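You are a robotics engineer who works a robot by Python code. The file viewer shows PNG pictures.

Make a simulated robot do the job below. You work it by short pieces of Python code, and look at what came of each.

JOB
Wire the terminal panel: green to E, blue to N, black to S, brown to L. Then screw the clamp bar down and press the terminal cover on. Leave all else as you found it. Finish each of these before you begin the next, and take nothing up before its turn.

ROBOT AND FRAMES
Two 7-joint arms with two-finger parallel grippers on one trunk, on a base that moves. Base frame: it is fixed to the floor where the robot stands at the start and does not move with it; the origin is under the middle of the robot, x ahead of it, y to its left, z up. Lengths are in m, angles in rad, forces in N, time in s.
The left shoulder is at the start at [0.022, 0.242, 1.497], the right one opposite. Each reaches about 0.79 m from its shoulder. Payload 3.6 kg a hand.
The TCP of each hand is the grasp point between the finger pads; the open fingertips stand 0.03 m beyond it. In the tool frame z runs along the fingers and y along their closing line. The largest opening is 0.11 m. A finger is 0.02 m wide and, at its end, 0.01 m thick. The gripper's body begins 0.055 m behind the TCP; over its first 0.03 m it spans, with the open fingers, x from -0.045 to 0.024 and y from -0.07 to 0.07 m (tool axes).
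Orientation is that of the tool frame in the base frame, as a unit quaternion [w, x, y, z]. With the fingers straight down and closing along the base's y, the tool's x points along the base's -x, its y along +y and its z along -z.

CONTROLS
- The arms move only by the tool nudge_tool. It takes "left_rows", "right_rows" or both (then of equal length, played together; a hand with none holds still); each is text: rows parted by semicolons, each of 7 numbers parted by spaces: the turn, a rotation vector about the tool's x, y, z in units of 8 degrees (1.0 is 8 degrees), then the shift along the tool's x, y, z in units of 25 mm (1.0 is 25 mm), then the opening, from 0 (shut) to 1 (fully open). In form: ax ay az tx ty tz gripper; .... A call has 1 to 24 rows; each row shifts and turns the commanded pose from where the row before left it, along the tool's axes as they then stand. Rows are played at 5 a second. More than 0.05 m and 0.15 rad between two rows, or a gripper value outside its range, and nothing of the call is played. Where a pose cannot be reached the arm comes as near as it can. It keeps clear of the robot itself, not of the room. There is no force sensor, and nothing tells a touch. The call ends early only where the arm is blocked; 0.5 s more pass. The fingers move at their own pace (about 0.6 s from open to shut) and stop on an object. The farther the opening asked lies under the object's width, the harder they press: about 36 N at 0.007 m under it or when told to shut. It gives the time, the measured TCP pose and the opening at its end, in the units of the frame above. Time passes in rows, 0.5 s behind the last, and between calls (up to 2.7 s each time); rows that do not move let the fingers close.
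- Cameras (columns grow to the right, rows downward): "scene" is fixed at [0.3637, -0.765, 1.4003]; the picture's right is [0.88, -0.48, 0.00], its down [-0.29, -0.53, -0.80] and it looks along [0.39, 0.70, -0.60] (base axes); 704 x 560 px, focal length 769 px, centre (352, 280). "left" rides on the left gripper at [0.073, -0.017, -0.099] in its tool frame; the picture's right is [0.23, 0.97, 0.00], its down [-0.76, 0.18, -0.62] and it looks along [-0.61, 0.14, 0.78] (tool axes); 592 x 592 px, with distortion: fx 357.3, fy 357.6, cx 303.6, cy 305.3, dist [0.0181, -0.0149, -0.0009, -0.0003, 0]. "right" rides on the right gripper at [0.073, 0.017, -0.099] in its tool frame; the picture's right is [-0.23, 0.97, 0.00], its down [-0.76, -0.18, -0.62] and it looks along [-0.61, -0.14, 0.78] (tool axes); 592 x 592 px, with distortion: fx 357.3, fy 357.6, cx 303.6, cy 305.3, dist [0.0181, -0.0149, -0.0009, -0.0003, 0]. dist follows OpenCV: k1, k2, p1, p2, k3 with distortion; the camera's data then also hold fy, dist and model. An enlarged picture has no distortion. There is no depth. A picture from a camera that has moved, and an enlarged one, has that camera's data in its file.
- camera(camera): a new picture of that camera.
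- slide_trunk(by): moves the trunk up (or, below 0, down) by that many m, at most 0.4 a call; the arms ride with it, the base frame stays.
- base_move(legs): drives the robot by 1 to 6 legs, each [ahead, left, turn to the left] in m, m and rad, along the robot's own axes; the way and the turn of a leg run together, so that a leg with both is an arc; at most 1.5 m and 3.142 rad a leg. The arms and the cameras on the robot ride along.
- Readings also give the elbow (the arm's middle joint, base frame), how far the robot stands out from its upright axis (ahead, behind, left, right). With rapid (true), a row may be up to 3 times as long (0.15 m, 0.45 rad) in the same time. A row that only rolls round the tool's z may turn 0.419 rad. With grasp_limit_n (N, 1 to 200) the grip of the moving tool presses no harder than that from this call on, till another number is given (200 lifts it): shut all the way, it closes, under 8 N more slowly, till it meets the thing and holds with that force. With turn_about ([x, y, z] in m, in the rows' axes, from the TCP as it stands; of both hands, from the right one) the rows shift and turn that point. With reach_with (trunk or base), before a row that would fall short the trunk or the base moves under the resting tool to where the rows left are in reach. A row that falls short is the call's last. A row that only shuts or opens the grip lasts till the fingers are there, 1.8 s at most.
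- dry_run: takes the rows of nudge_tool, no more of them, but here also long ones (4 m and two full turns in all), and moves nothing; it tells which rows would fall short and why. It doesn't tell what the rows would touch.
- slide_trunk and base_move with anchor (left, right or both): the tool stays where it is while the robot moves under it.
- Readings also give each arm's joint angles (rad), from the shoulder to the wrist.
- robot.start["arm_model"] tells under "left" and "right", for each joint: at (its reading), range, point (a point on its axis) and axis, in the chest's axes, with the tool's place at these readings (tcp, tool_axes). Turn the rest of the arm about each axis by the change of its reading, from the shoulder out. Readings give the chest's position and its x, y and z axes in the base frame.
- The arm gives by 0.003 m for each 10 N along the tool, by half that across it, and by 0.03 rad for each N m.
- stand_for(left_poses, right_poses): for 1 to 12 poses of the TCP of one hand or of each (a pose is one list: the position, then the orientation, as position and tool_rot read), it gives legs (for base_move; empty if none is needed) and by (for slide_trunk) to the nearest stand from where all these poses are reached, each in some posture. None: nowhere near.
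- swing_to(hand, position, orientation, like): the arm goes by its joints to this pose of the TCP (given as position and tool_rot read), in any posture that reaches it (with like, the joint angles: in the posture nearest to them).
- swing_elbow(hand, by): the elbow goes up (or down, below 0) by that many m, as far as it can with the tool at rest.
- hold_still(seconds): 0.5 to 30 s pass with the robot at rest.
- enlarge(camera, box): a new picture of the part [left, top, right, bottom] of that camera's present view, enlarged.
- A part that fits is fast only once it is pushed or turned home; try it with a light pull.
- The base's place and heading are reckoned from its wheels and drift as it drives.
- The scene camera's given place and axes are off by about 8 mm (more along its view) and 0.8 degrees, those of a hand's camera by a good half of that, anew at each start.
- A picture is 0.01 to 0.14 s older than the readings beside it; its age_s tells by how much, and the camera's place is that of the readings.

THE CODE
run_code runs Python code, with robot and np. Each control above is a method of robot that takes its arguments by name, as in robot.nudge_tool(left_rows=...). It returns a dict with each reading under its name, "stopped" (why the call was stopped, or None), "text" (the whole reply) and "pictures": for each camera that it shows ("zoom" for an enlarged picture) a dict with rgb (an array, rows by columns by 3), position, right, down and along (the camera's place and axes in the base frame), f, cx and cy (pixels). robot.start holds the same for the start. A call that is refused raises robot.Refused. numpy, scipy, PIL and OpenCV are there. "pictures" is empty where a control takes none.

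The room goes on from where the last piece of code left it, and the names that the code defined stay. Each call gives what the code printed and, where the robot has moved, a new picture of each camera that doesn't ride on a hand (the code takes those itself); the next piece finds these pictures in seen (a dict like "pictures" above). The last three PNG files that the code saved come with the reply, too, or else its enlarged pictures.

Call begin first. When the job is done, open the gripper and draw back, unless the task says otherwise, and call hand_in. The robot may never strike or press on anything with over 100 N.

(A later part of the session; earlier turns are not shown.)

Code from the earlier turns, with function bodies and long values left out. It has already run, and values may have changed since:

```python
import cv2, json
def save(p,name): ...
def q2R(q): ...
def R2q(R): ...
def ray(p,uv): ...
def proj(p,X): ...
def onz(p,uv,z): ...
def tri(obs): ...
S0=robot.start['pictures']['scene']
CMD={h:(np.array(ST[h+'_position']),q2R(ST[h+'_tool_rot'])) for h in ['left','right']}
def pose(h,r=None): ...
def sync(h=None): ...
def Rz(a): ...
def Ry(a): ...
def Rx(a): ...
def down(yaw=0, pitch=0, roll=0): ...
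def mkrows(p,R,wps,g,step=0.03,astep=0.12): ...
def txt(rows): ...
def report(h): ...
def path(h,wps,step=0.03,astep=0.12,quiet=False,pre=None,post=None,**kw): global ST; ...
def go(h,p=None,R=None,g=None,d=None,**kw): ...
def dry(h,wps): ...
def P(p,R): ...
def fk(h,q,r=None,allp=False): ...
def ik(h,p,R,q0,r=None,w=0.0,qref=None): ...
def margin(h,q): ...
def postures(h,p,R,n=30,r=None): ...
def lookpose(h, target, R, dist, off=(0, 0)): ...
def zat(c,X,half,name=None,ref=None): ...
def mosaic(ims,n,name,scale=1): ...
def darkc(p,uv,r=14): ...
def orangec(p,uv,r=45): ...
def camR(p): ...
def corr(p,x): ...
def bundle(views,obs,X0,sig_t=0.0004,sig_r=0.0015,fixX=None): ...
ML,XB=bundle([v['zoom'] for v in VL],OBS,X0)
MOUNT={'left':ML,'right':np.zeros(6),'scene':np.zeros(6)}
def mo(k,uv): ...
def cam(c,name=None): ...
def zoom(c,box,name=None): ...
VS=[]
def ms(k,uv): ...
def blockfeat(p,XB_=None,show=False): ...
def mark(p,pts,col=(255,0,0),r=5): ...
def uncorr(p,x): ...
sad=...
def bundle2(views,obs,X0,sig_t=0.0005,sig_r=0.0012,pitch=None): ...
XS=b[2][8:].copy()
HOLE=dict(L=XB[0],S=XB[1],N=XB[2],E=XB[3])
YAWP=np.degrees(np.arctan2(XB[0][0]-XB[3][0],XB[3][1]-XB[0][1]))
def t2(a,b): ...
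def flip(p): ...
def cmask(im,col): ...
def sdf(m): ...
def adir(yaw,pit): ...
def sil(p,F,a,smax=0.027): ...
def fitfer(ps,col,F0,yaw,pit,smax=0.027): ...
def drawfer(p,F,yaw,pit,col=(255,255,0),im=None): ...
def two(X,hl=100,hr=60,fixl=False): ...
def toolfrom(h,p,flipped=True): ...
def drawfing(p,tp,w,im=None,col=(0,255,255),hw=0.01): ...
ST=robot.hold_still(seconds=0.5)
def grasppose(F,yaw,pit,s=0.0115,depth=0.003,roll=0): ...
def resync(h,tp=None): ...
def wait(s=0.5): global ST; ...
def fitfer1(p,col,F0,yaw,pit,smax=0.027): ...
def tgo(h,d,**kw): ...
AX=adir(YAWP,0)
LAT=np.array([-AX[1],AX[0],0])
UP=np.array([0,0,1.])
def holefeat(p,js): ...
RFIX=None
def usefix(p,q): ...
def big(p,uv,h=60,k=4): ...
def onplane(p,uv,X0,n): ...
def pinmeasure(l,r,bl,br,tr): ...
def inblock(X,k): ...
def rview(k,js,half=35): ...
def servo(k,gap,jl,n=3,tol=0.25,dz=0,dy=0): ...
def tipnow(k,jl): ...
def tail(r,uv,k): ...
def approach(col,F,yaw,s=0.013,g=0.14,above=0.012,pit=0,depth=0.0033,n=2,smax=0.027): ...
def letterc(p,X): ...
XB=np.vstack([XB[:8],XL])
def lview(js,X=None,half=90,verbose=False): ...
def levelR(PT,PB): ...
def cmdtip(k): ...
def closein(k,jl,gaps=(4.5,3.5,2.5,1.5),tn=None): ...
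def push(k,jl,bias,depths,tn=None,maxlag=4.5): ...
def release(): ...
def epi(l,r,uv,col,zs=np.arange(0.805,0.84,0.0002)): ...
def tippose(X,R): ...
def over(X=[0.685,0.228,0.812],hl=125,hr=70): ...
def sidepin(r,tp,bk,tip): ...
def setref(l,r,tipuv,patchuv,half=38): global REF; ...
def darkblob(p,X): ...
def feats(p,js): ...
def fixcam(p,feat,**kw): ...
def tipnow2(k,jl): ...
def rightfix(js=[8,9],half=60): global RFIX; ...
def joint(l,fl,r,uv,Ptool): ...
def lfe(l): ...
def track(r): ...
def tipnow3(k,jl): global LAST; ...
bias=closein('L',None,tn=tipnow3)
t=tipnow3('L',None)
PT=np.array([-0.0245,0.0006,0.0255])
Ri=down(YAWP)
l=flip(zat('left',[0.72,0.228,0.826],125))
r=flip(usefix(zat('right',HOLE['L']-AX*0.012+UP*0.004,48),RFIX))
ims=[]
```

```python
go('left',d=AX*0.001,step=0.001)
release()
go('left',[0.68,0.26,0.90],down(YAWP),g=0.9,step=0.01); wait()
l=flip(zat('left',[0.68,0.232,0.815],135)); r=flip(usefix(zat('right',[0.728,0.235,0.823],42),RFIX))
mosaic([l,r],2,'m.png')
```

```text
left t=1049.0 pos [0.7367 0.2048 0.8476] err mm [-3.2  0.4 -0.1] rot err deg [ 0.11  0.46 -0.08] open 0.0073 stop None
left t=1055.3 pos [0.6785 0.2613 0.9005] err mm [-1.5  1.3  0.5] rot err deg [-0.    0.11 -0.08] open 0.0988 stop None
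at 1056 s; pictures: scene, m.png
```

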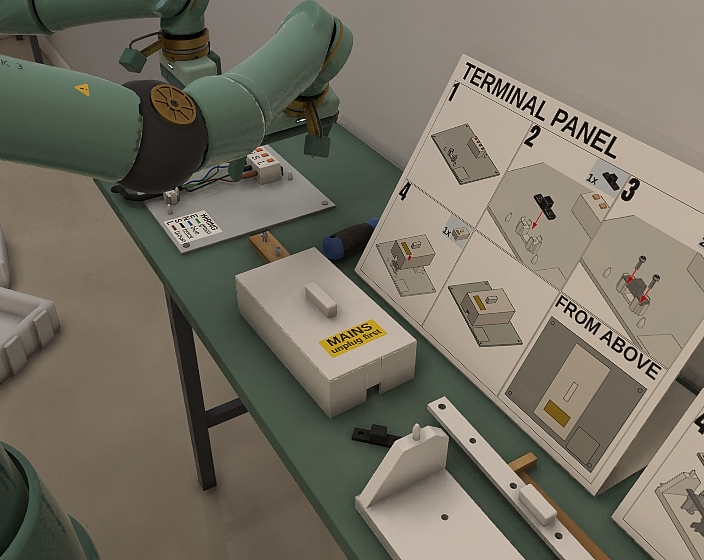

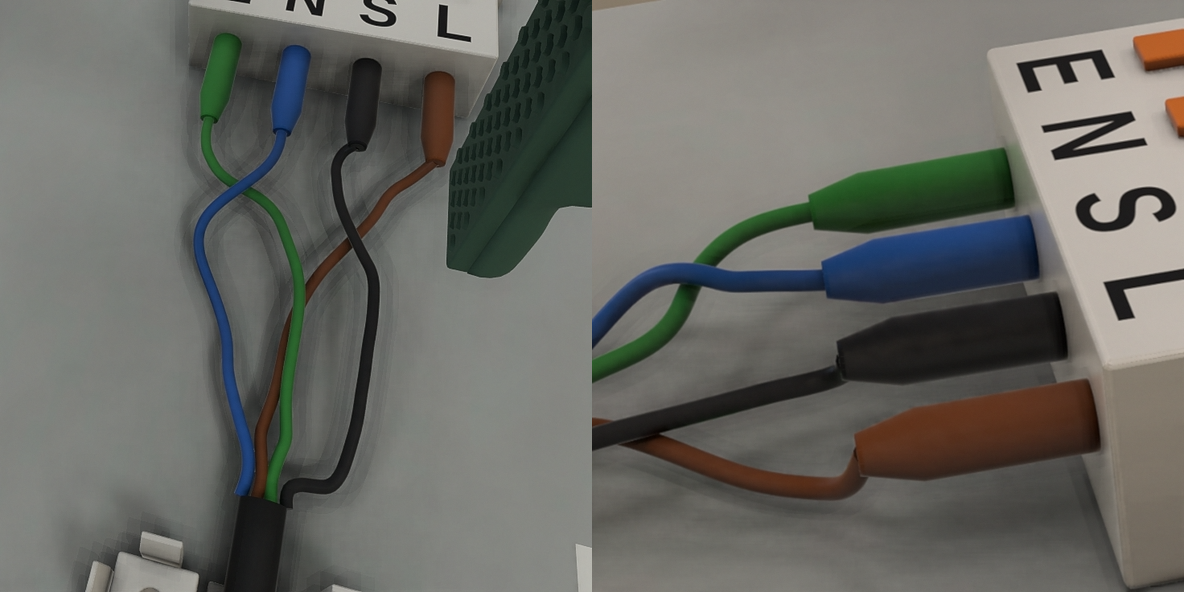

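```python
go('left',[0.62,0.36,0.96],down(YAWP),step=0.02,quiet=True)
go('right',[0.68,0.03,0.95],down(20),step=0.02); wait()
c1=flip(cam('right')); z1=flip(zat('right',[0.68,0.04,0.82],110))
go('right',[0.64,-0.1,0.96],down(0),step=0.02,quiet=True)
go('right',[0.64,-0.32,0.93],down(0),step=0.02); wait()
c2=flip(cam('right')); z2=flip(zat('right',[0.634,-0.3275,0.81],70))
mosaic([c1,z1,c2,z2],2,'m.png')
```

```text
right t=1060.3 pos [0.6801 0.0293 0.9509] err mm [ 0.1 -0.7  0.9] rot err deg [-0.19 -0.27 -0.3 ] open 0.1102 stop None
right t=1065.3 pos [ 0.6401 -0.3205  0.9299] err mm [ 0.1 -0.5 -0.1] rot err deg [-0.11  0.    0.11] open 0.1102 stop None
at 1066 s; pictures: scene, m.png
```

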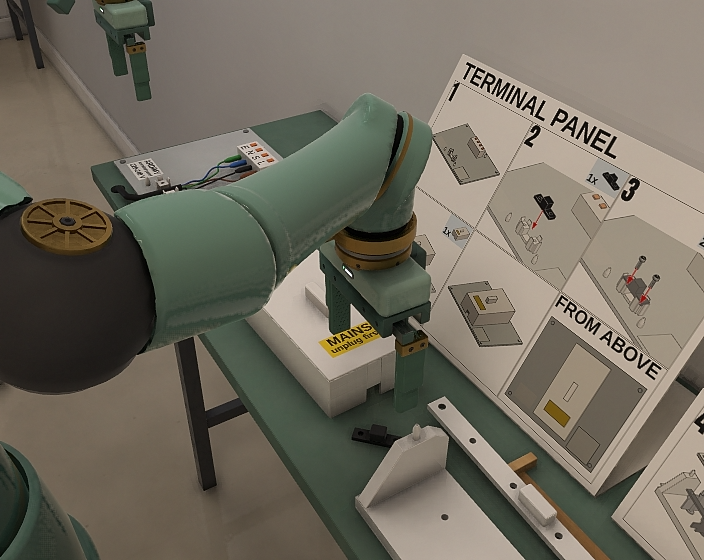

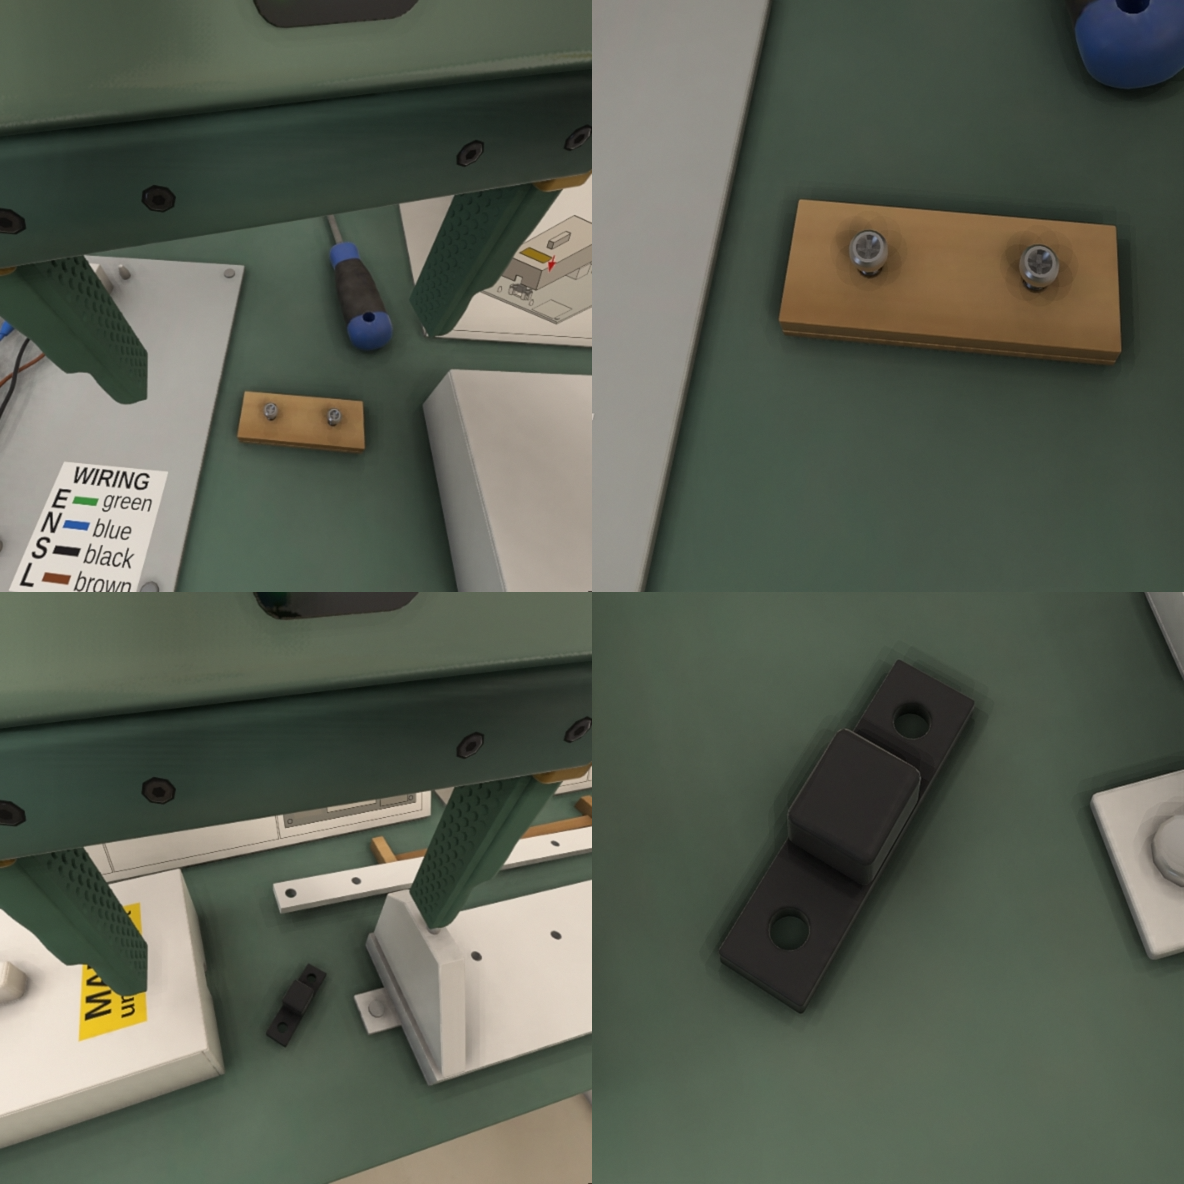

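```python
go('right',d=[0,0.005,0.02],g=0.35,step=0.01); wait()
go('right',[0.60,-0.315,0.93],down(-35,15),step=0.01); wait()
c3=flip(cam('right')); z3=flip(zat('right',[0.634,-0.3275,0.808],60))
go('right',[0.625,-0.335,0.935],down(35,10),step=0.01); wait()
c4=flip(cam('right')); z4=flip(zat('right',[0.634,-0.3275,0.808],60))
mosaic([c3,z3,c4,z4],2,'m.png')
```

```text
right t=1066.7 pos [ 0.6397 -0.312   0.9507] err mm [-0.3  3.   0.7] rot err deg [-0.11  0.    0.11] open 0.0387 stop None
right t=1068.9 pos [ 0.6002 -0.3139  0.9316] err mm [0.2 1.1 1.6] rot err deg [0.14 0.02 0.15] open 0.0387 stop None
right t=1072.0 pos [ 0.6239 -0.3345  0.9358] err mm [-1.1  0.5  0.8] rot err deg [ 0.   -0.1   0.05] open 0.0387 stop None
at 1072 s; pictures: scene, m.png
```

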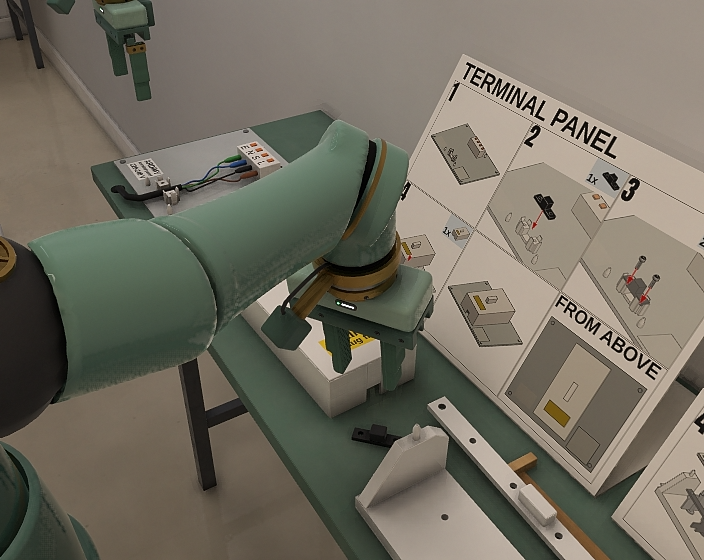

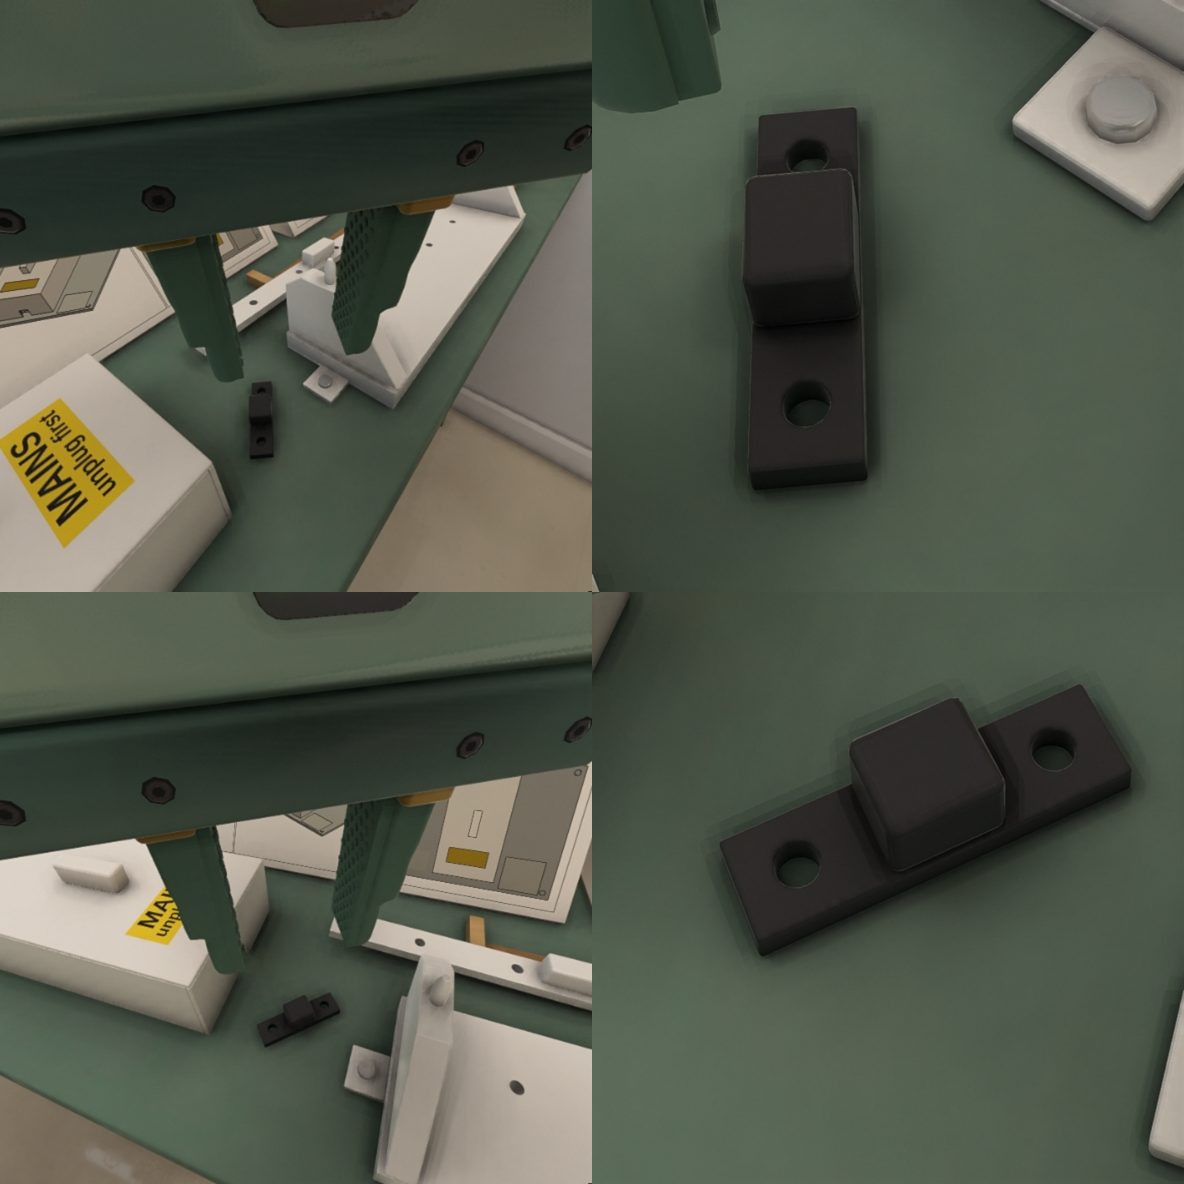

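```python
def q(p,u,v): return (p,np.array([u%592,v%592],float))
hN=tri([q(z2,789,929),q(z3,807,403),q(z4,797,863)]); hF=tri([q(z2,912,719),q(z3,807,157),q(z4,1053,749)])
print(hN,hF,np.linalg.norm(hN[0]-hF[0]))
print('corners top',tri([q(z2,720,953),q(z3,749,474),q(z4,720,845)]),tri([q(z2,803,1005),q(z3,866,466),q(z4,759,944)]),tri([q(z2,898,660),q(z3,760,116),q(z4,1081,685)]),tri([q(z2,973,703),q(z3,855,108),q(z4,1130,769)]))
print('bottom',tri([q(z3,866,480),q(z4,762,956)]))
print('knob',tri([q(z2,789,817),q(z3,745,283),q(z4,850,743)]),tri([q(z2,873,867),q(z3,855,277),q(z4,890,839)]),tri([q(z2,844,728),q(z3,746,176),q(z4,957,697)]),tri([q(z2,921,775),q(z3,851,169),q(z4,1003,786)]))
print('peak',tri([(S0,(416,425)),q(c3,331,259),q(c4,443,977)]))
print('cover corner',tri([(S0,(329,381)),q(c2,205,1051),q(c3,213,462),q(c4,207,988)]),tri([(S0,(416,343)),q(c2,180,870),q(c3,90,355),q(c4,263,860)]))
print('cover bottom',tri([q(c2,222,1074),q(c3,229,517),q(c4,210,1033)]))
def ms2(k,uv): 
    z=corr(uncorr(VS[k]['zoom'],ML),MOUNT['left']); z=fixcam(z,{j:ms(k,sad[j][k])[1] for j in range(4)},X=XS); return (z,ms(k,uv)[1])
print('tab tops',tri([ms2(0,(182,224)),ms2(3,(767,857))]),tri([ms2(0,(228,231)),ms2(3,(812,865))]),tri([ms2(0,(162,357)),ms2(3,(753,941))]),tri([ms2(0,(207,364)),ms2(3,(794,946))]))
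```

```text
(array([ 0.6352, -0.3136,  0.8007]), array([0.001 , 0.0002, 0.0009])) (array([ 0.6616, -0.3393,  0.8005]), array([0.0008, 0.0002, 0.0007])) 0.036842849363136664
corners top (array([ 0.6345, -0.3031,  0.7997]), array([0.0009, 0.0004, 0.0007])) (array([ 0.6248, -0.3131,  0.7993]), array([0.0007, 0.0002, 0.0008])) (array([ 0.672 , -0.3399,  0.8004]), array([0.001 , 0.0003, 0.0008])) (array([ 0.6621, -0.3495,  0.8008]), array([0.001 , 0.0002, 0.0009]))
bottom (array([ 0.6257, -0.313 ,  0.795 ]), array([0.0003, 0.0003]))
knob (array([ 0.6475, -0.3164,  0.811 ]), array([0.0011, 0.0003, 0.001 ])) (array([ 0.6376, -0.326 ,  0.8111]), array([0.0009, 0.0004, 0.0009])) (array([ 0.6584, -0.3271,  0.8117]), array([0.0011, 0.0006, 0.0006])) (array([ 0.6487, -0.3366,  0.8118]), array([0.0009, 0.0002, 0.0008]))
peak (array([ 0.6381, -0.3902,  0.8931]), array([0.0029, 0.0024, 0.0037]))
cover corner (array([ 0.6163, -0.2777,  0.8559]), array([0.0087, 0.0021, 0.0023, 0.0113])) (array([ 0.7187, -0.2701,  0.8601]), array([0.0041, 0.0016, 0.0029, 0.0051]))
cover bottom (array([ 0.6208, -0.2749,  0.793 ]), array([0.0021, 0.0006, 0.0016]))
tab tops (array([0.6044, 0.2097, 0.8268]), array([0.0001, 0.0001])) (array([0.6036, 0.2174, 0.8271]), array([0.0002, 0.0002])) (array([0.6255, 0.2102, 0.8265]), array([0., 0.])) (array([0.6249, 0.2179, 0.8261]), array([0., 0.]))
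at 1072 s; pictures: none, as the robot has not moved
```

```python
from scipy.optimize import brentq
print(np.linalg.norm(XS[0]-XS[1]))
for z,a,b_ in ((z2,(789,929),(912,719)),(z3,(807,403),(807,157)),(z4,(797,863),(1053,749))):
    a=q(z,*a)[1]; b_=q(z,*b_)[1]
    zz=brentq(lambda h:np.linalg.norm(onz(z,a,h)-onz(z,b_,h))-0.036,0.7,0.9); A=onz(z,a,zz);B=onz(z,b_,zz); print(zz,(A+B)/2,np.degrees(np.arctan2(*(B-A)[[1,0]])))
print(ST['right_joint angles'])
BC=np.array([0.646,-0.326,0.805]); SC=(XS[0]+XS[1])/2; print(SC)
for y0,y1 in ((136,91.6),(46,1.6),(-44,91.6)):
    print(y0,y1); dry('right',[(BC+[0,0,0.13],down((y0+35)/2)),(BC+[0,0,0.13],down(y0)),(BC+[0,0,0.032],down(y0)),(BC+[0,0,0.14],down(y0)),([0.6,-0.05,0.95],down((y0+y1)/2)),(SC+[0,0,0.1],down(y1)),(SC+[0,0,0.036],down(y1))])
```

```text
0.035691172097329825
0.80619510636363 [ 0.6456 -0.3257  0.8062] -44.17706502354505
0.8043617616935187 [ 0.6465 -0.3248  0.8044] -44.272604733831336
0.8046524711111788 [ 0.6474 -0.3274  0.8047] -44.45648753788997
[1.04, 1.208, -1.203, 1.763, 1.747, -1.443, 0.34]
[0.6139 0.2316 0.8203]
136 91.6
right hand would fall short: row 6, 7 (row 6: joint 2 at its end (1 is at the shoulder); short by 0.023 m and 0.035 rad; the last pose is in reach with the trunk moved by -0.15 m; with reach_with the robot looks for a place from which the rows are in reach)
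46 1.6
right hand would fall short: row 6, 7 (row 6: joint 2 at its end (1 is at the shoulder); short by 0.019 m and 0.035 rad; the last pose is in reach with the trunk moved by -0.15 m; with reach_with the robot looks for a place from which the rows are in reach)
-44 91.6
right hand would fall short: row 6, 7 (row 6: joint 2 at its end (1 is at the shoulder); short by 0.02 m and 0.087 rad; the last pose is in reach with the trunk moved by -0.15 m; with reach_with the robot looks for a place from which the rows are in reach)
at 1072 s; pictures: scene
```

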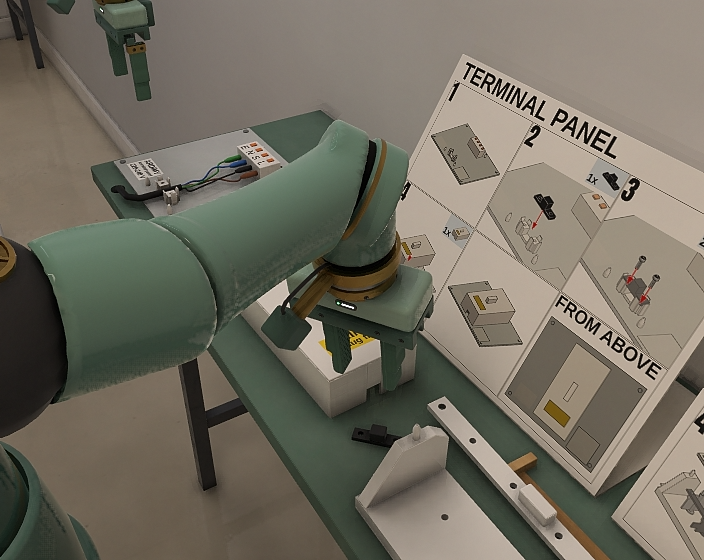

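```python
BC=np.array([0.6465,-0.326,0.805]); Rb=down(45.7)
go('right',BC+[0,0,0.10],Rb,g=0.22,step=0.01,quiet=True)
go('right',BC+[0,0,0.055],Rb,step=0.005); wait()
z=flip(zat('right',BC+[0,0,0.01],85)); tp=toolfrom('right',z); print(tp[0])
def box(p,C,yaw,hx,hy,im=None,col=(255,255,0)):
    im=p['rgb'].copy() if im is None else im; R=Rz(yaw)
    c=np.array([C+R@[a*hx,b_*hy,0] for a,b_ in ((-1,-1),(1,-1),(1,1),(-1,1))])
    cv2.polylines(im,[np.round(proj(p,c)*8).astype(np.int32)],True,col,1,cv2.LINE_AA,3); return im
im=box(z,BC,-44.3,0.0255,0.007); im=box(z,BC+[0,0,0.011],-44.3,0.0075,0.007,im)
mosaic([drawfing(z,(tp[0]-UP*0.0215,tp[1]),ST['right_opening'],im,hw=0.009)],1,'m.png')
```

```text
right t=1075.8 pos [ 0.6467 -0.3249  0.8609] err mm [0.2 1.1 0.9] rot err deg [-0.15  0.06 -0.16] open 0.0236 stop None
[ 0.6473 -0.3254  0.861 ]
at 1076 s; pictures: scene, m.png
```

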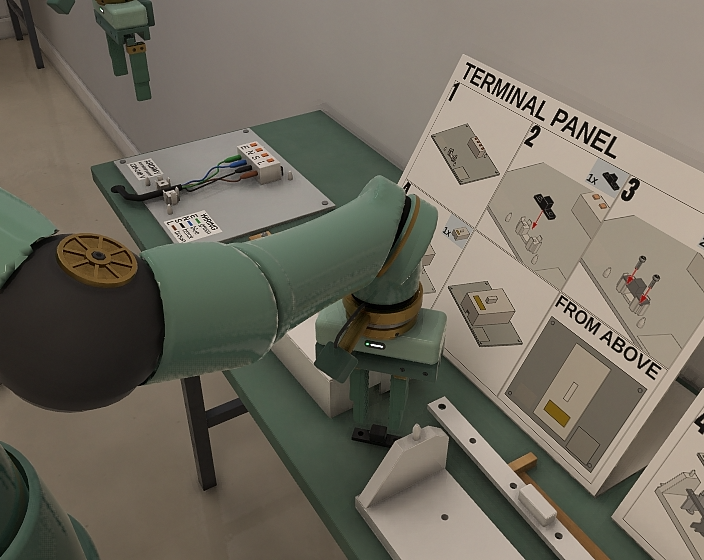

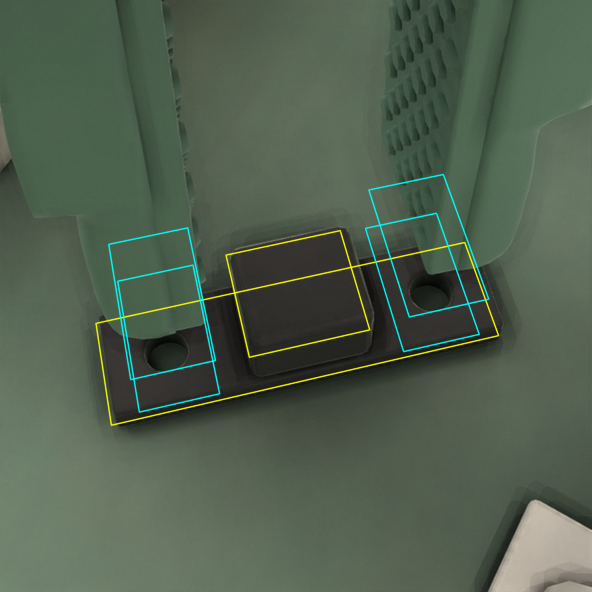

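```python
go('right',[0.646,-0.326,0.8375],step=0.004); go('right',g=0,grasp_limit_n=20); wait()
go('right',d=UP*0.02,step=0.005); z1=flip(zat('right',BC+[0,0,0.025],85))
go('right',d=UP*0.10,step=0.015,quiet=True)
RB=np.array([0.60,0.012,0.805])
path('right',[([0.60,-0.15,0.96],down(25)),(RB+UP*0.13,down(YAWP)),(RB+UP*0.045,down(YAWP))],step=0.015); wait()
z2_=flip(zat('right',RB+[0,0,0.01],120))
mosaic([z1,z2_],2,'m.png')
```

```text
right t=1077.7 pos [ 0.647  -0.325   0.8378] err mm [1.  1.  0.3] rot err deg [-0.04  0.11 -0.16] open 0.0236 stop None
right t=1078.8 pos [ 0.6468 -0.3244  0.8377] err mm [0.8 1.6 0.2] rot err deg [-0.04  0.11 -0.16] open 0.0153 stop None
right t=1080.3 pos [ 0.6454 -0.3248  0.8575] err mm [-0.6  1.2 -0. ] rot err deg [-0.04  0.11 -0.16] open 0.0153 stop None
right t=1089.1 pos [0.5994 0.0125 0.8505] err mm [-0.6  0.5  0.5] rot err deg [ 0.12 -0.11  0.15] open 0.0153 stop None
at 1090 s; pictures: scene, m.png
```

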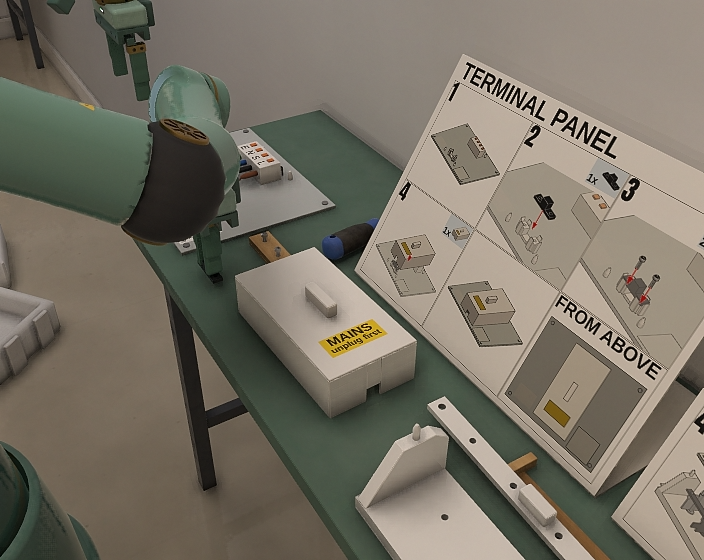

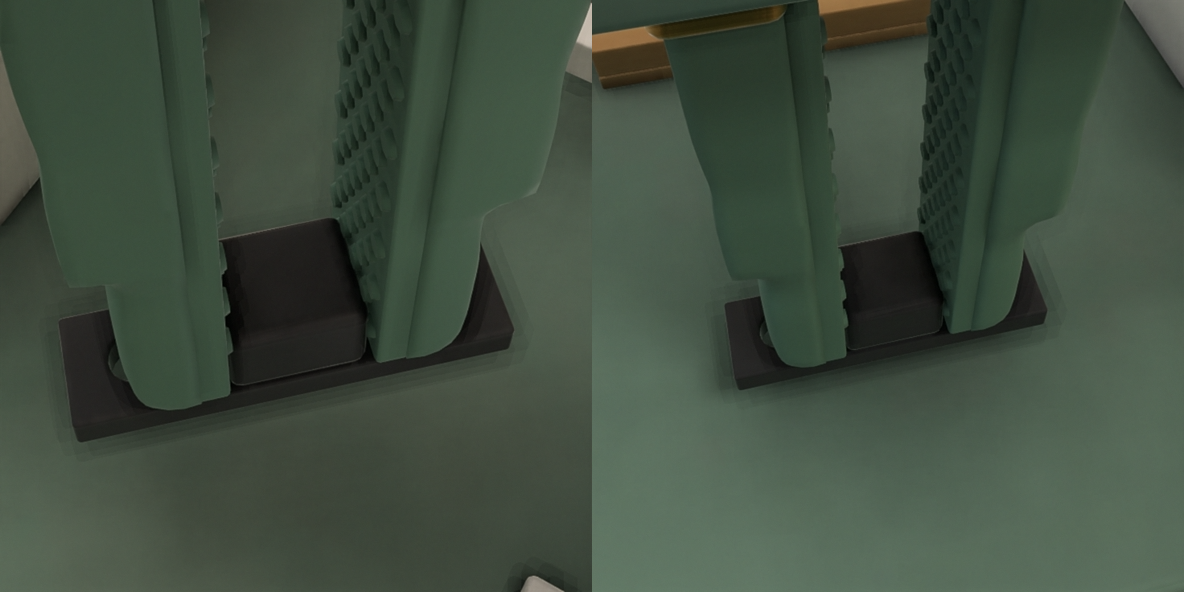

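```python
go('right',RB+UP*0.032,step=0.003); go('right',g=0.22); go('right',d=UP*0.07,step=0.01,quiet=True)
SCW=np.array([0.683,0.033,0.82]); VW=[]
for yaw,pitch,dist in ((0,30,0.22),(55,25,0.21),(-20,10,0.2)):
    R=down(yaw,pitch); p=lookpose('right',SCW,R,dist,(0,-0.35)); 
    go('right',p,R,g=1,step=0.015); wait(); VW.append(flip(zat('right',SCW,60)))
go('right',[0.74,0.03,0.97],down(10,10),step=0.015); wait(); d1=flip(cam('right')); d1z=flip(zat('right',[0.82,-0.01,0.81],120))
mosaic(VW+[d1z],2,'m.png')
```

```text
right t=1090.8 pos [0.5997 0.0121 0.8374] err mm [-0.3  0.1  0.4] rot err deg [ 0.12 -0.11  0.15] open 0.0153 stop None
right t=1091.3 pos [0.5985 0.0135 0.8359] err mm [-1.5  1.5 -1.1] rot err deg [ 0.12 -0.11  0.15] open 0.024 stop None
right t=1094.6 pos [0.6291 0.0332 0.914 ] err mm [-0.9  1.2 -0.6] rot err deg [-0.06 -0.02  0.22] open 0.1095 stop None
right t=1097.3 pos [0.6637 0.0005 0.9124] err mm [ 0.9 -0.7  0.7] rot err deg [ 0.25 -0.12 -0.18] open 0.1095 stop None
right t=1100.7 pos [0.6734 0.0351 0.9083] err mm [-1.5  1.7 -1.3] rot err deg [ 0.04  0.09 -0.12] open 0.1095 stop None
right t=1102.9 pos [0.7393 0.0316 0.9698] err mm [-0.7  1.6 -0.2] rot err deg [-0.1   0.32  0.01] open 0.1095 stop None
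at 1103 s; pictures: scene, m.png
```

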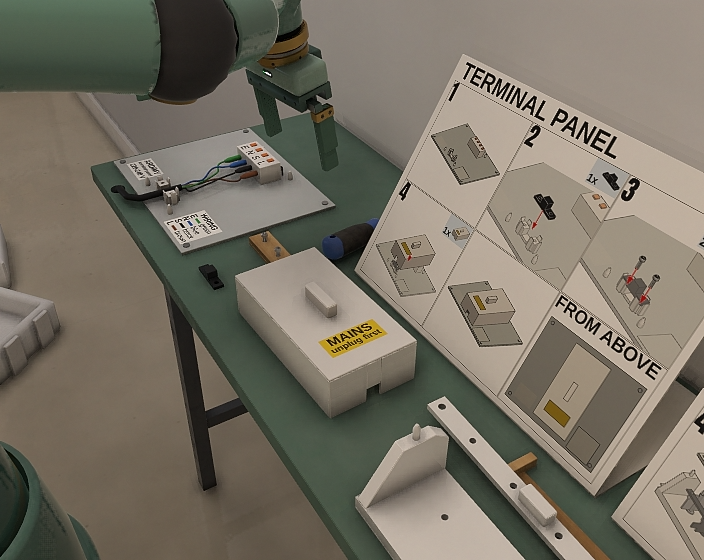

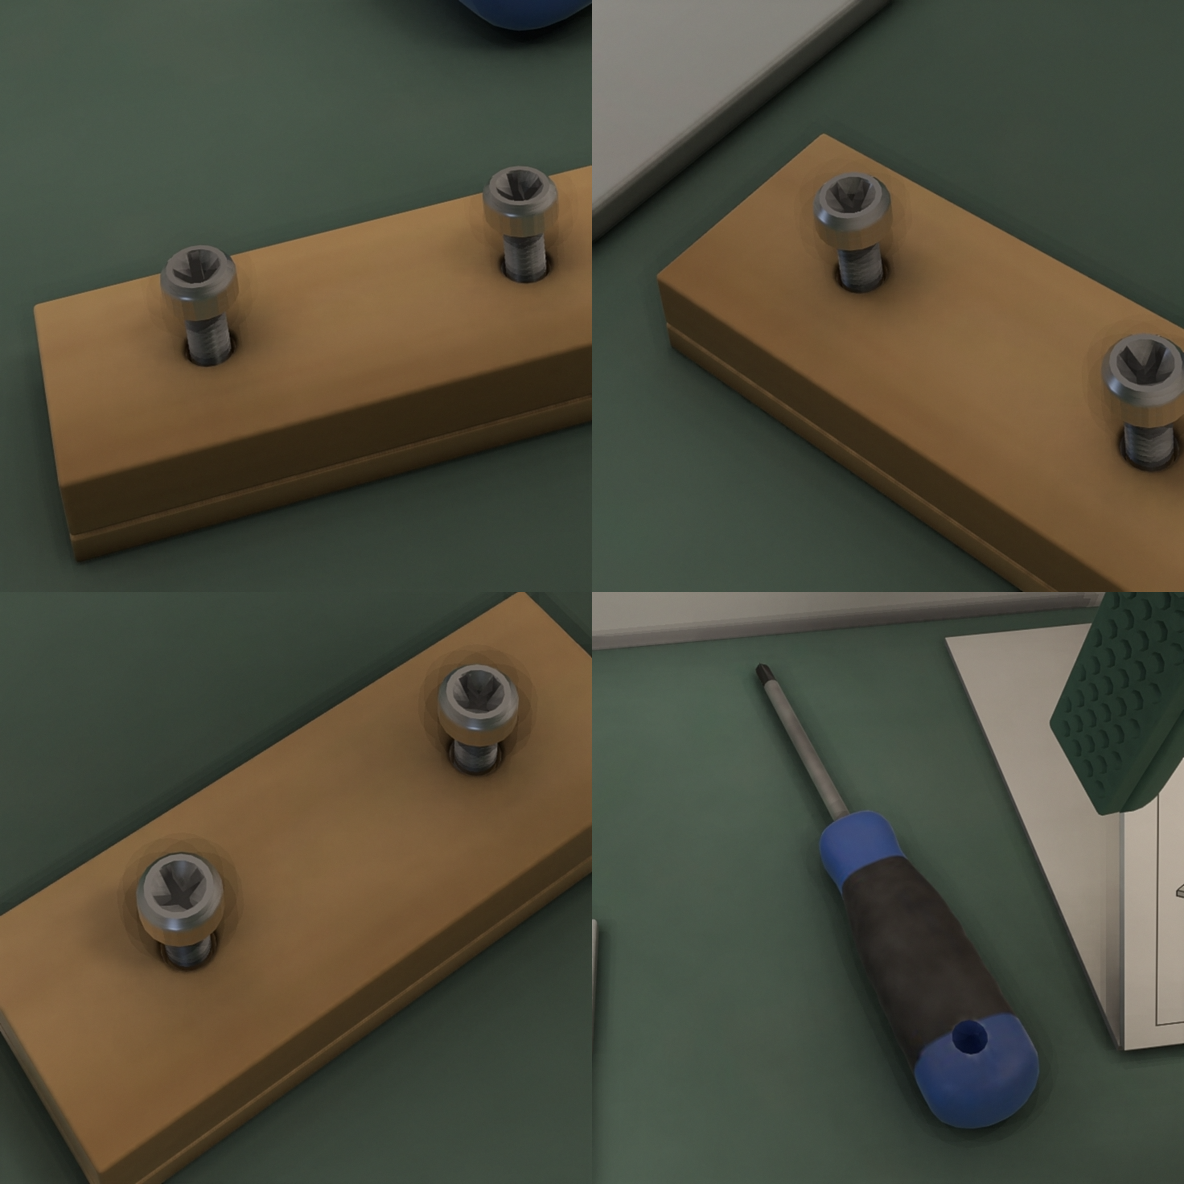

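```python
SA=tri([q(VW[0],198,266),q(VW[1],852,192),q(VW[2],180,882)]); SB=tri([q(VW[0],520,186),q(VW[1],1145,357),q(VW[2],478,689)]); print(SA,SB)
print('holder top',tri([q(VW[0],63,486),q(VW[1],658,275),q(VW[2],100,1172)]),'bottom',tri([q(VW[0],78,559),q(VW[1],672,346)]),'holeA',tri([q(VW[0],209,348),q(VW[1],861,274),q(VW[2],188,947)]))
DT0=onz(d1z,(762-592,668-592),0.809); DB0=onz(d1z,(985-592,1100-592),0.8155); print('driver',DT0,DB0,onz(d1z,(845-592,822-592),0.812))
go('right',[0.66,-0.05,1.0],down(30,15),step=0.02,quiet=True); go('right',[0.6,-0.22,0.99],down(50,25),step=0.02)
Rb=down(YAWP)
path('left',[([0.60,0.15,0.95],Rb,0.22),(RB+UP*0.11,Rb),(RB+UP*0.055,Rb)],step=0.015); wait()
z=flip(zat('left',RB+[0,0,0.01],85)); tp=toolfrom('left',z); print(tp[0])
im=box(z,RB,YAWP+90,0.0255,0.007); im=box(z,RB+[0,0,0.011],YAWP+90,0.008,0.007,im)
mosaic([drawfing(z,(tp[0]-UP*0.0215,tp[1]),ST['left_opening'],im,hw=0.009)],1,'m.png')
```

```text
(array([0.6885, 0.0434, 0.8238]), array([0.0009, 0.0009, 0.0002])) (array([0.6897, 0.0037, 0.8238]), array([0.001 , 0.001 , 0.0001]))
holder top (array([0.6731, 0.0628, 0.8114]), array([0.0009, 0.0009, 0.0001])) bottom (array([0.673 , 0.0628, 0.7999]), array([0.0005, 0.0005])) holeA (array([0.6883, 0.0437, 0.8112]), array([0.0006, 0.0007, 0.0001]))
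driver [0.9356 0.0237 0.809 ] [ 0.7488 -0.0228  0.8155] [0.8473 0.0005 0.812 ]
right t=1107.4 pos [ 0.5999 -0.2177  0.9888] err mm [-0.1  2.3 -1.2] rot err deg [-0.19 -0.16 -0.28] open 0.1095 stop None
left t=1114.2 pos [0.5995 0.0109 0.857 ] err mm [-0.5 -1.1 -3. ] rot err deg [0.34 0.23 0.15] open 0.024 stop None
[0.5997 0.0111 0.8581]
at 1115 s; pictures: scene, m.png
```

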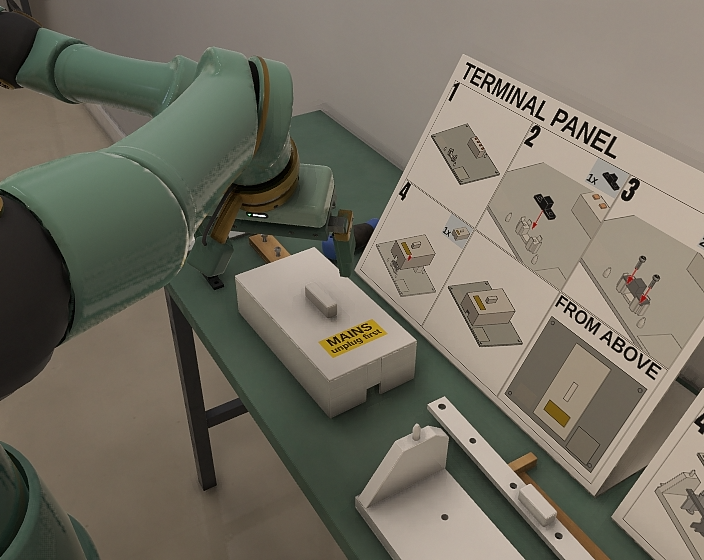

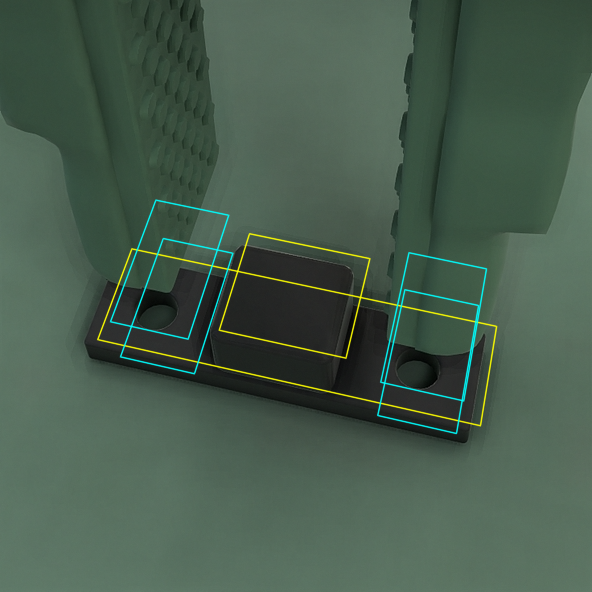

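```python
hl=onz(z,(157,311),0.805); hr=onz(z,(418,370),0.805); C=(hl+hr)/2; print(C,np.linalg.norm(hl-hr),np.degrees(np.arctan2(*(hl-hr)[[1,0]]))-90)
go('left',d=np.r_[(C-tp[0])[:2],0]*0.9+[0,0,-0.010],step=0.003); wait()
go('left',d=[0,0,0.8395-pose('left')[0][2]],step=0.003); wait(); report('left')
z0=flip(zat('left',C+[0,0,0.005],85))
go('left',g=0,grasp_limit_n=25); wait(); Pg=pose('left')[0]
z=flip(zat('left',C+[0,0,0.005],85)); tp=toolfrom('left',z); print(tp[0])
mosaic([z0,z],2,'m.png')
```

```text
[0.5986 0.0132 0.805 ] 0.03561577514793188 1.193463784947923
left t=1115.9 pos [0.5991 0.0132 0.8477] err mm [ 0.2 -0.7 -2.3] rot err deg [0.34 0.23 0.27] open 0.024 stop None
left t=1117.3 pos [0.5988 0.0125 0.8395] err mm [-0.1 -1.4 -2.2] rot err deg [0.34 0.23 0.15] open 0.024 stop None
left t=1117.8 pos [0.5988 0.0125 0.8397] err mm [-0.1 -1.4 -2. ] rot err deg [0.34 0.23 0.15] open 0.024 stop None
left t=1119.0 pos [0.5985 0.0128 0.8395] err mm [-0.4 -1.1 -2.2] rot err deg [ 0.12 -0.11  0.04] open 0.015 stop None
[0.598  0.0133 0.8398]
at 1120 s; pictures: scene, m.png
```

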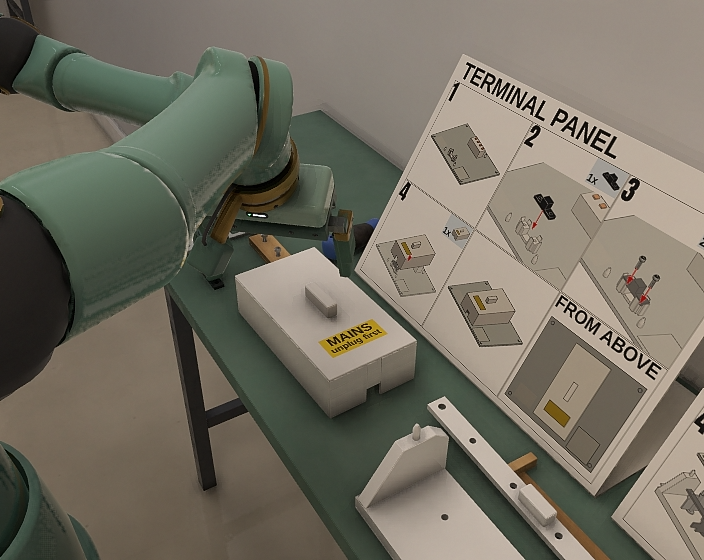

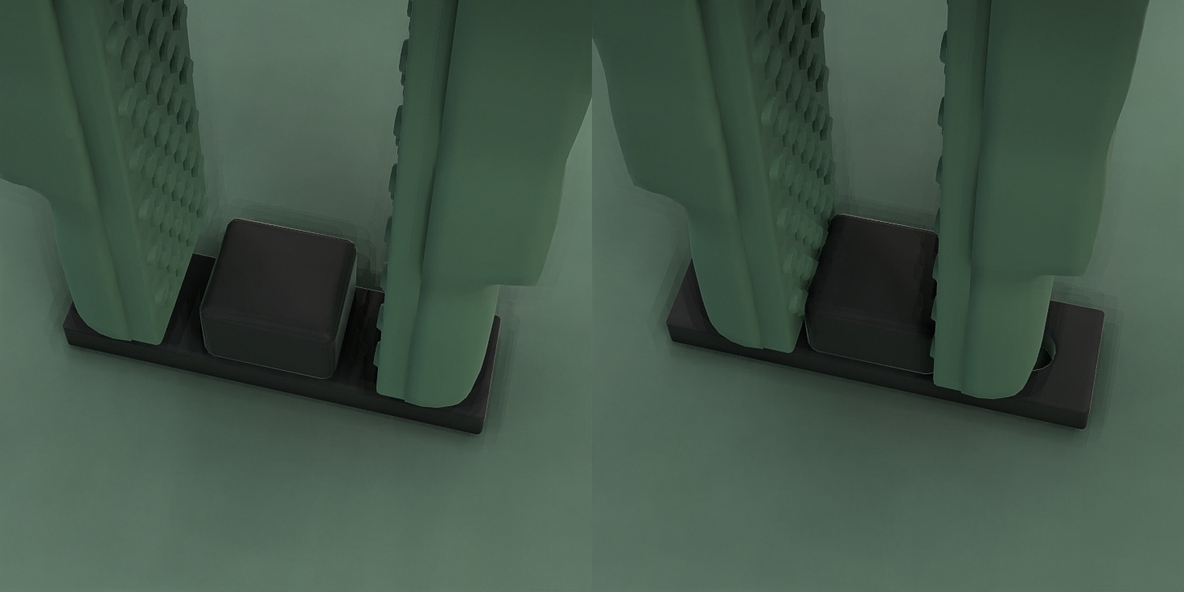

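```python
a=onz(z,(667-592,323),0.805); b_=onz(z,(1087-592,414),0.805); c_=onz(z,(1104-592,310),0.805); print(np.linalg.norm(a-b_),np.linalg.norm(c_-b_),np.degrees(np.arctan2(*(a-b_)[[1,0]]))-90)
PBAR=tp[1].T@((a+c_)/2-UP*0.0045-tp[0]); print('bar bottom centre in tool',PBAR)
SC=(XS[0]+XS[1])/2; ZPOST=0.8203
path('left',[(CMD['left'][0]+UP*0.05,Rb),([0.61,0.15,0.90],Rb),(SC+UP*0.03-Rb@PBAR,Rb),(SC+UP*0.012-Rb@PBAR,Rb)],step=0.01); wait()
Ro=down(97,35); po=lookpose('right',SC+UP*0.005,Ro,0.29,(0,-0.15)); print(po)
path('right',[([0.61,-0.05,0.96],Ro),(po,Ro)],step=0.015); wait(1)
l=flip(zat('left',SC,125)); r=flip(zat('right',SC+UP*0.005,48)); tp=toolfrom('left',l)
mosaic([mark(l,proj(l,XS)),mark(r,proj(r,XS))],2,'m.png')
```

```text
0.051013816581156744 0.0138835457242141 1.582755336518872
bar bottom centre in tool [-0.0006 -0.0001  0.0393]
left t=1126.4 pos [0.613 0.232 0.869] err mm [-0.3  0.3 -2.6] rot err deg [0.11 0.   0.04] open 0.015 stop None
[0.6161 0.0871 0.9097]
right t=1131.7 pos [0.6156 0.0908 0.906 ] err mm [-0.5  3.7 -3.7] rot err deg [-0.3   0.2   0.13] open 0.1095 stop None
at 1133 s; pictures: scene, m.png
```

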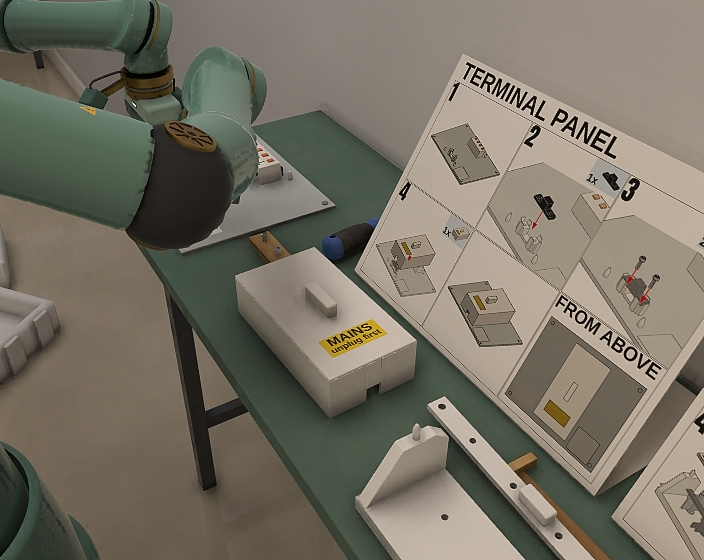

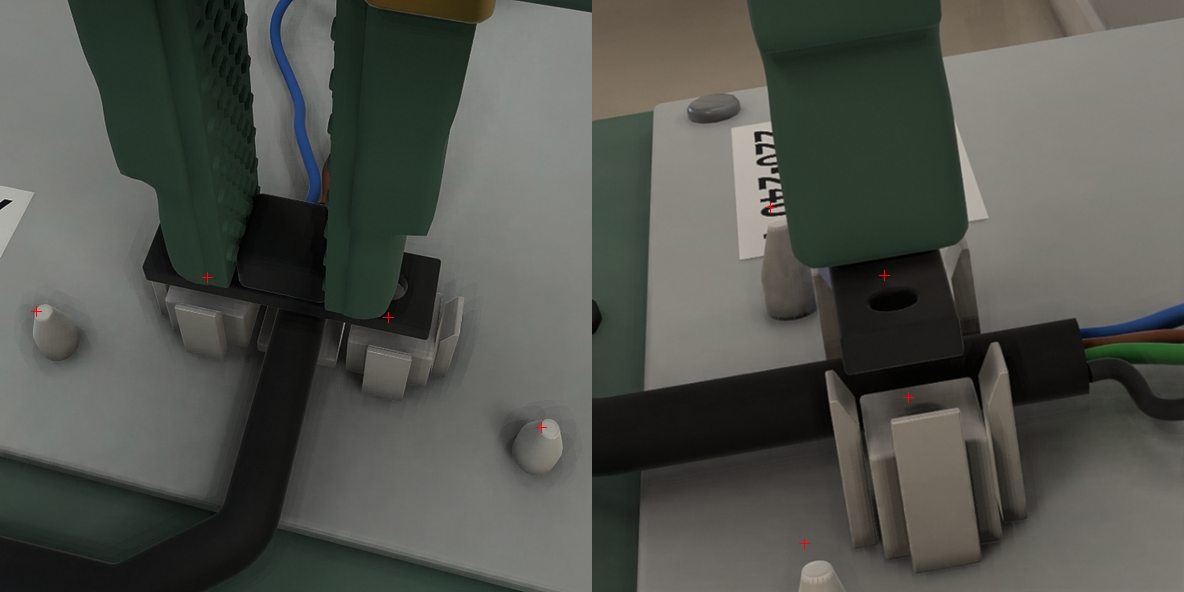

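```python
def pegc(p,X,rad=3.0):
    sc=p['f']/np.linalg.norm(X-p['position'])/1000; u=proj(p,X)[0]; h=int(5*sc); u0,v0=int(u[0]),int(u[1])
    g=cv2.GaussianBlur(p['rgb'].astype(np.float32).mean(2),(0,0),1.0*sc*0.9); g=g-cv2.GaussianBlur(g,(0,0),3*sc)
    w=g[max(v0-h,0):v0+h,max(u0-h,0):u0+h]; y,x=np.unravel_index(w.argmax(),w.shape); return np.array([x+max(u0-h,0),y+max(v0-h,0)],float)
print(pegc(l,XS[2]),pegc(l,XS[3]))
lf=fixcam(l,{2:np.array([549,424.]),3:np.array([43,311.])},X=XS,verbose=True); tp=toolfrom('left',lf)
Bw=tp[0]+tp[1]@PBAR; print('bar-saddle mm',(Bw-SC)*1000)
rf=fixcam(r,{2:np.array([817-592,568.]),3:np.array([779-592,227.])},X=XS,verbose=True)
mosaic([box(lf,Bw,YAWP+90,0.0255,0.007,mark(lf,proj(lf,XS))),box(rf,Bw,YAWP+90,0.0255,0.007,mark(rf,proj(rf,XS)))],2,'m.png')
print(ST['robot x, y, heading'],ST['chest position'])
```

```text
[550. 431.] [ 43. 313.]
fix 2 pts, shift mm [-0.54  1.21 -0.08] rms px 0.95
bar-saddle mm [-1.1416  1.6332  9.5916]
fix 2 pts, shift mm [-0.87 -0.11  3.36] rms px 0.33
[0.1734, 0.0507, -0.001] [0.2041, 0.0497, 1.252]
at 1133 s; pictures: m.png
```

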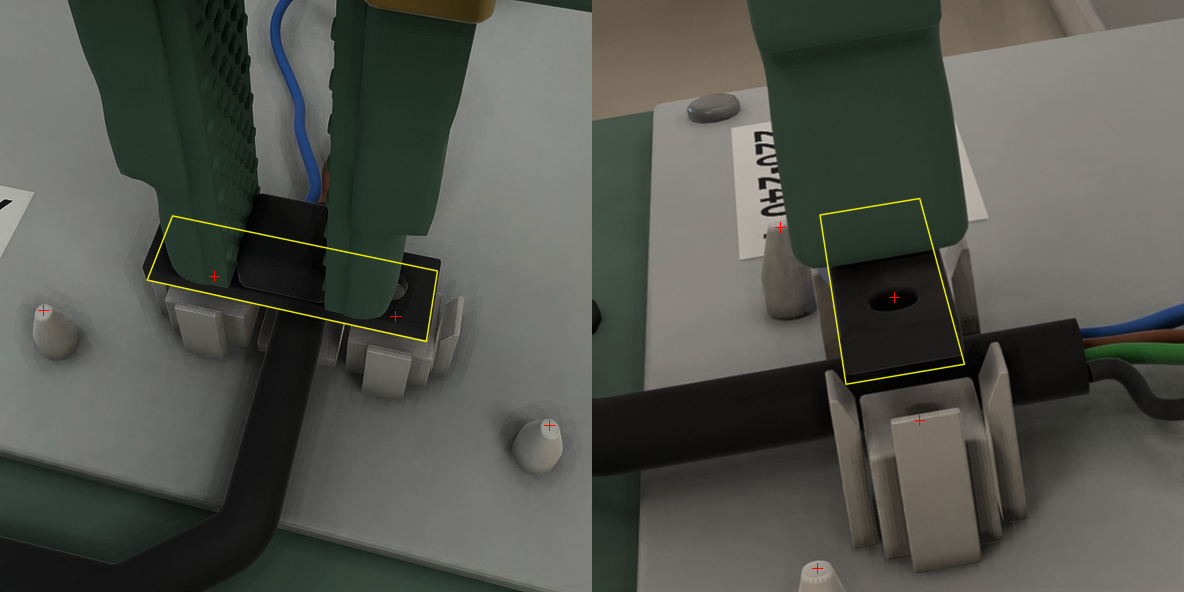

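```python
go('left',d=[0.0011,-0.0013,-0.005],step=0.002); wait()
r1=flip(zat('right',SC+UP*0.005,42))
go('left',d=[0,0,-0.0052],step=0.0015); wait()
l=flip(zat('left',SC,125)); r=flip(zat('right',SC+UP*0.005,42))
mosaic([r1,r,l],2,'m.png'); print(pose('left')[0]+pose('left')[1]@PBAR-SC)
```

```text
left t=1133.6 pos [0.6157 0.2289 0.8657] err mm [ 1.3 -1.5 -0.9] rot err deg [ 0.12 -0.11  0.04] open 0.015 stop None
left t=1135.1 pos [0.6145 0.2313 0.8593] err mm [ 0.1  0.9 -2.1] rot err deg [0.11 0.   0.04] open 0.015 stop None
[ 0.0012 -0.0003 -0.0003]
at 1136 s; pictures: scene, m.png
```

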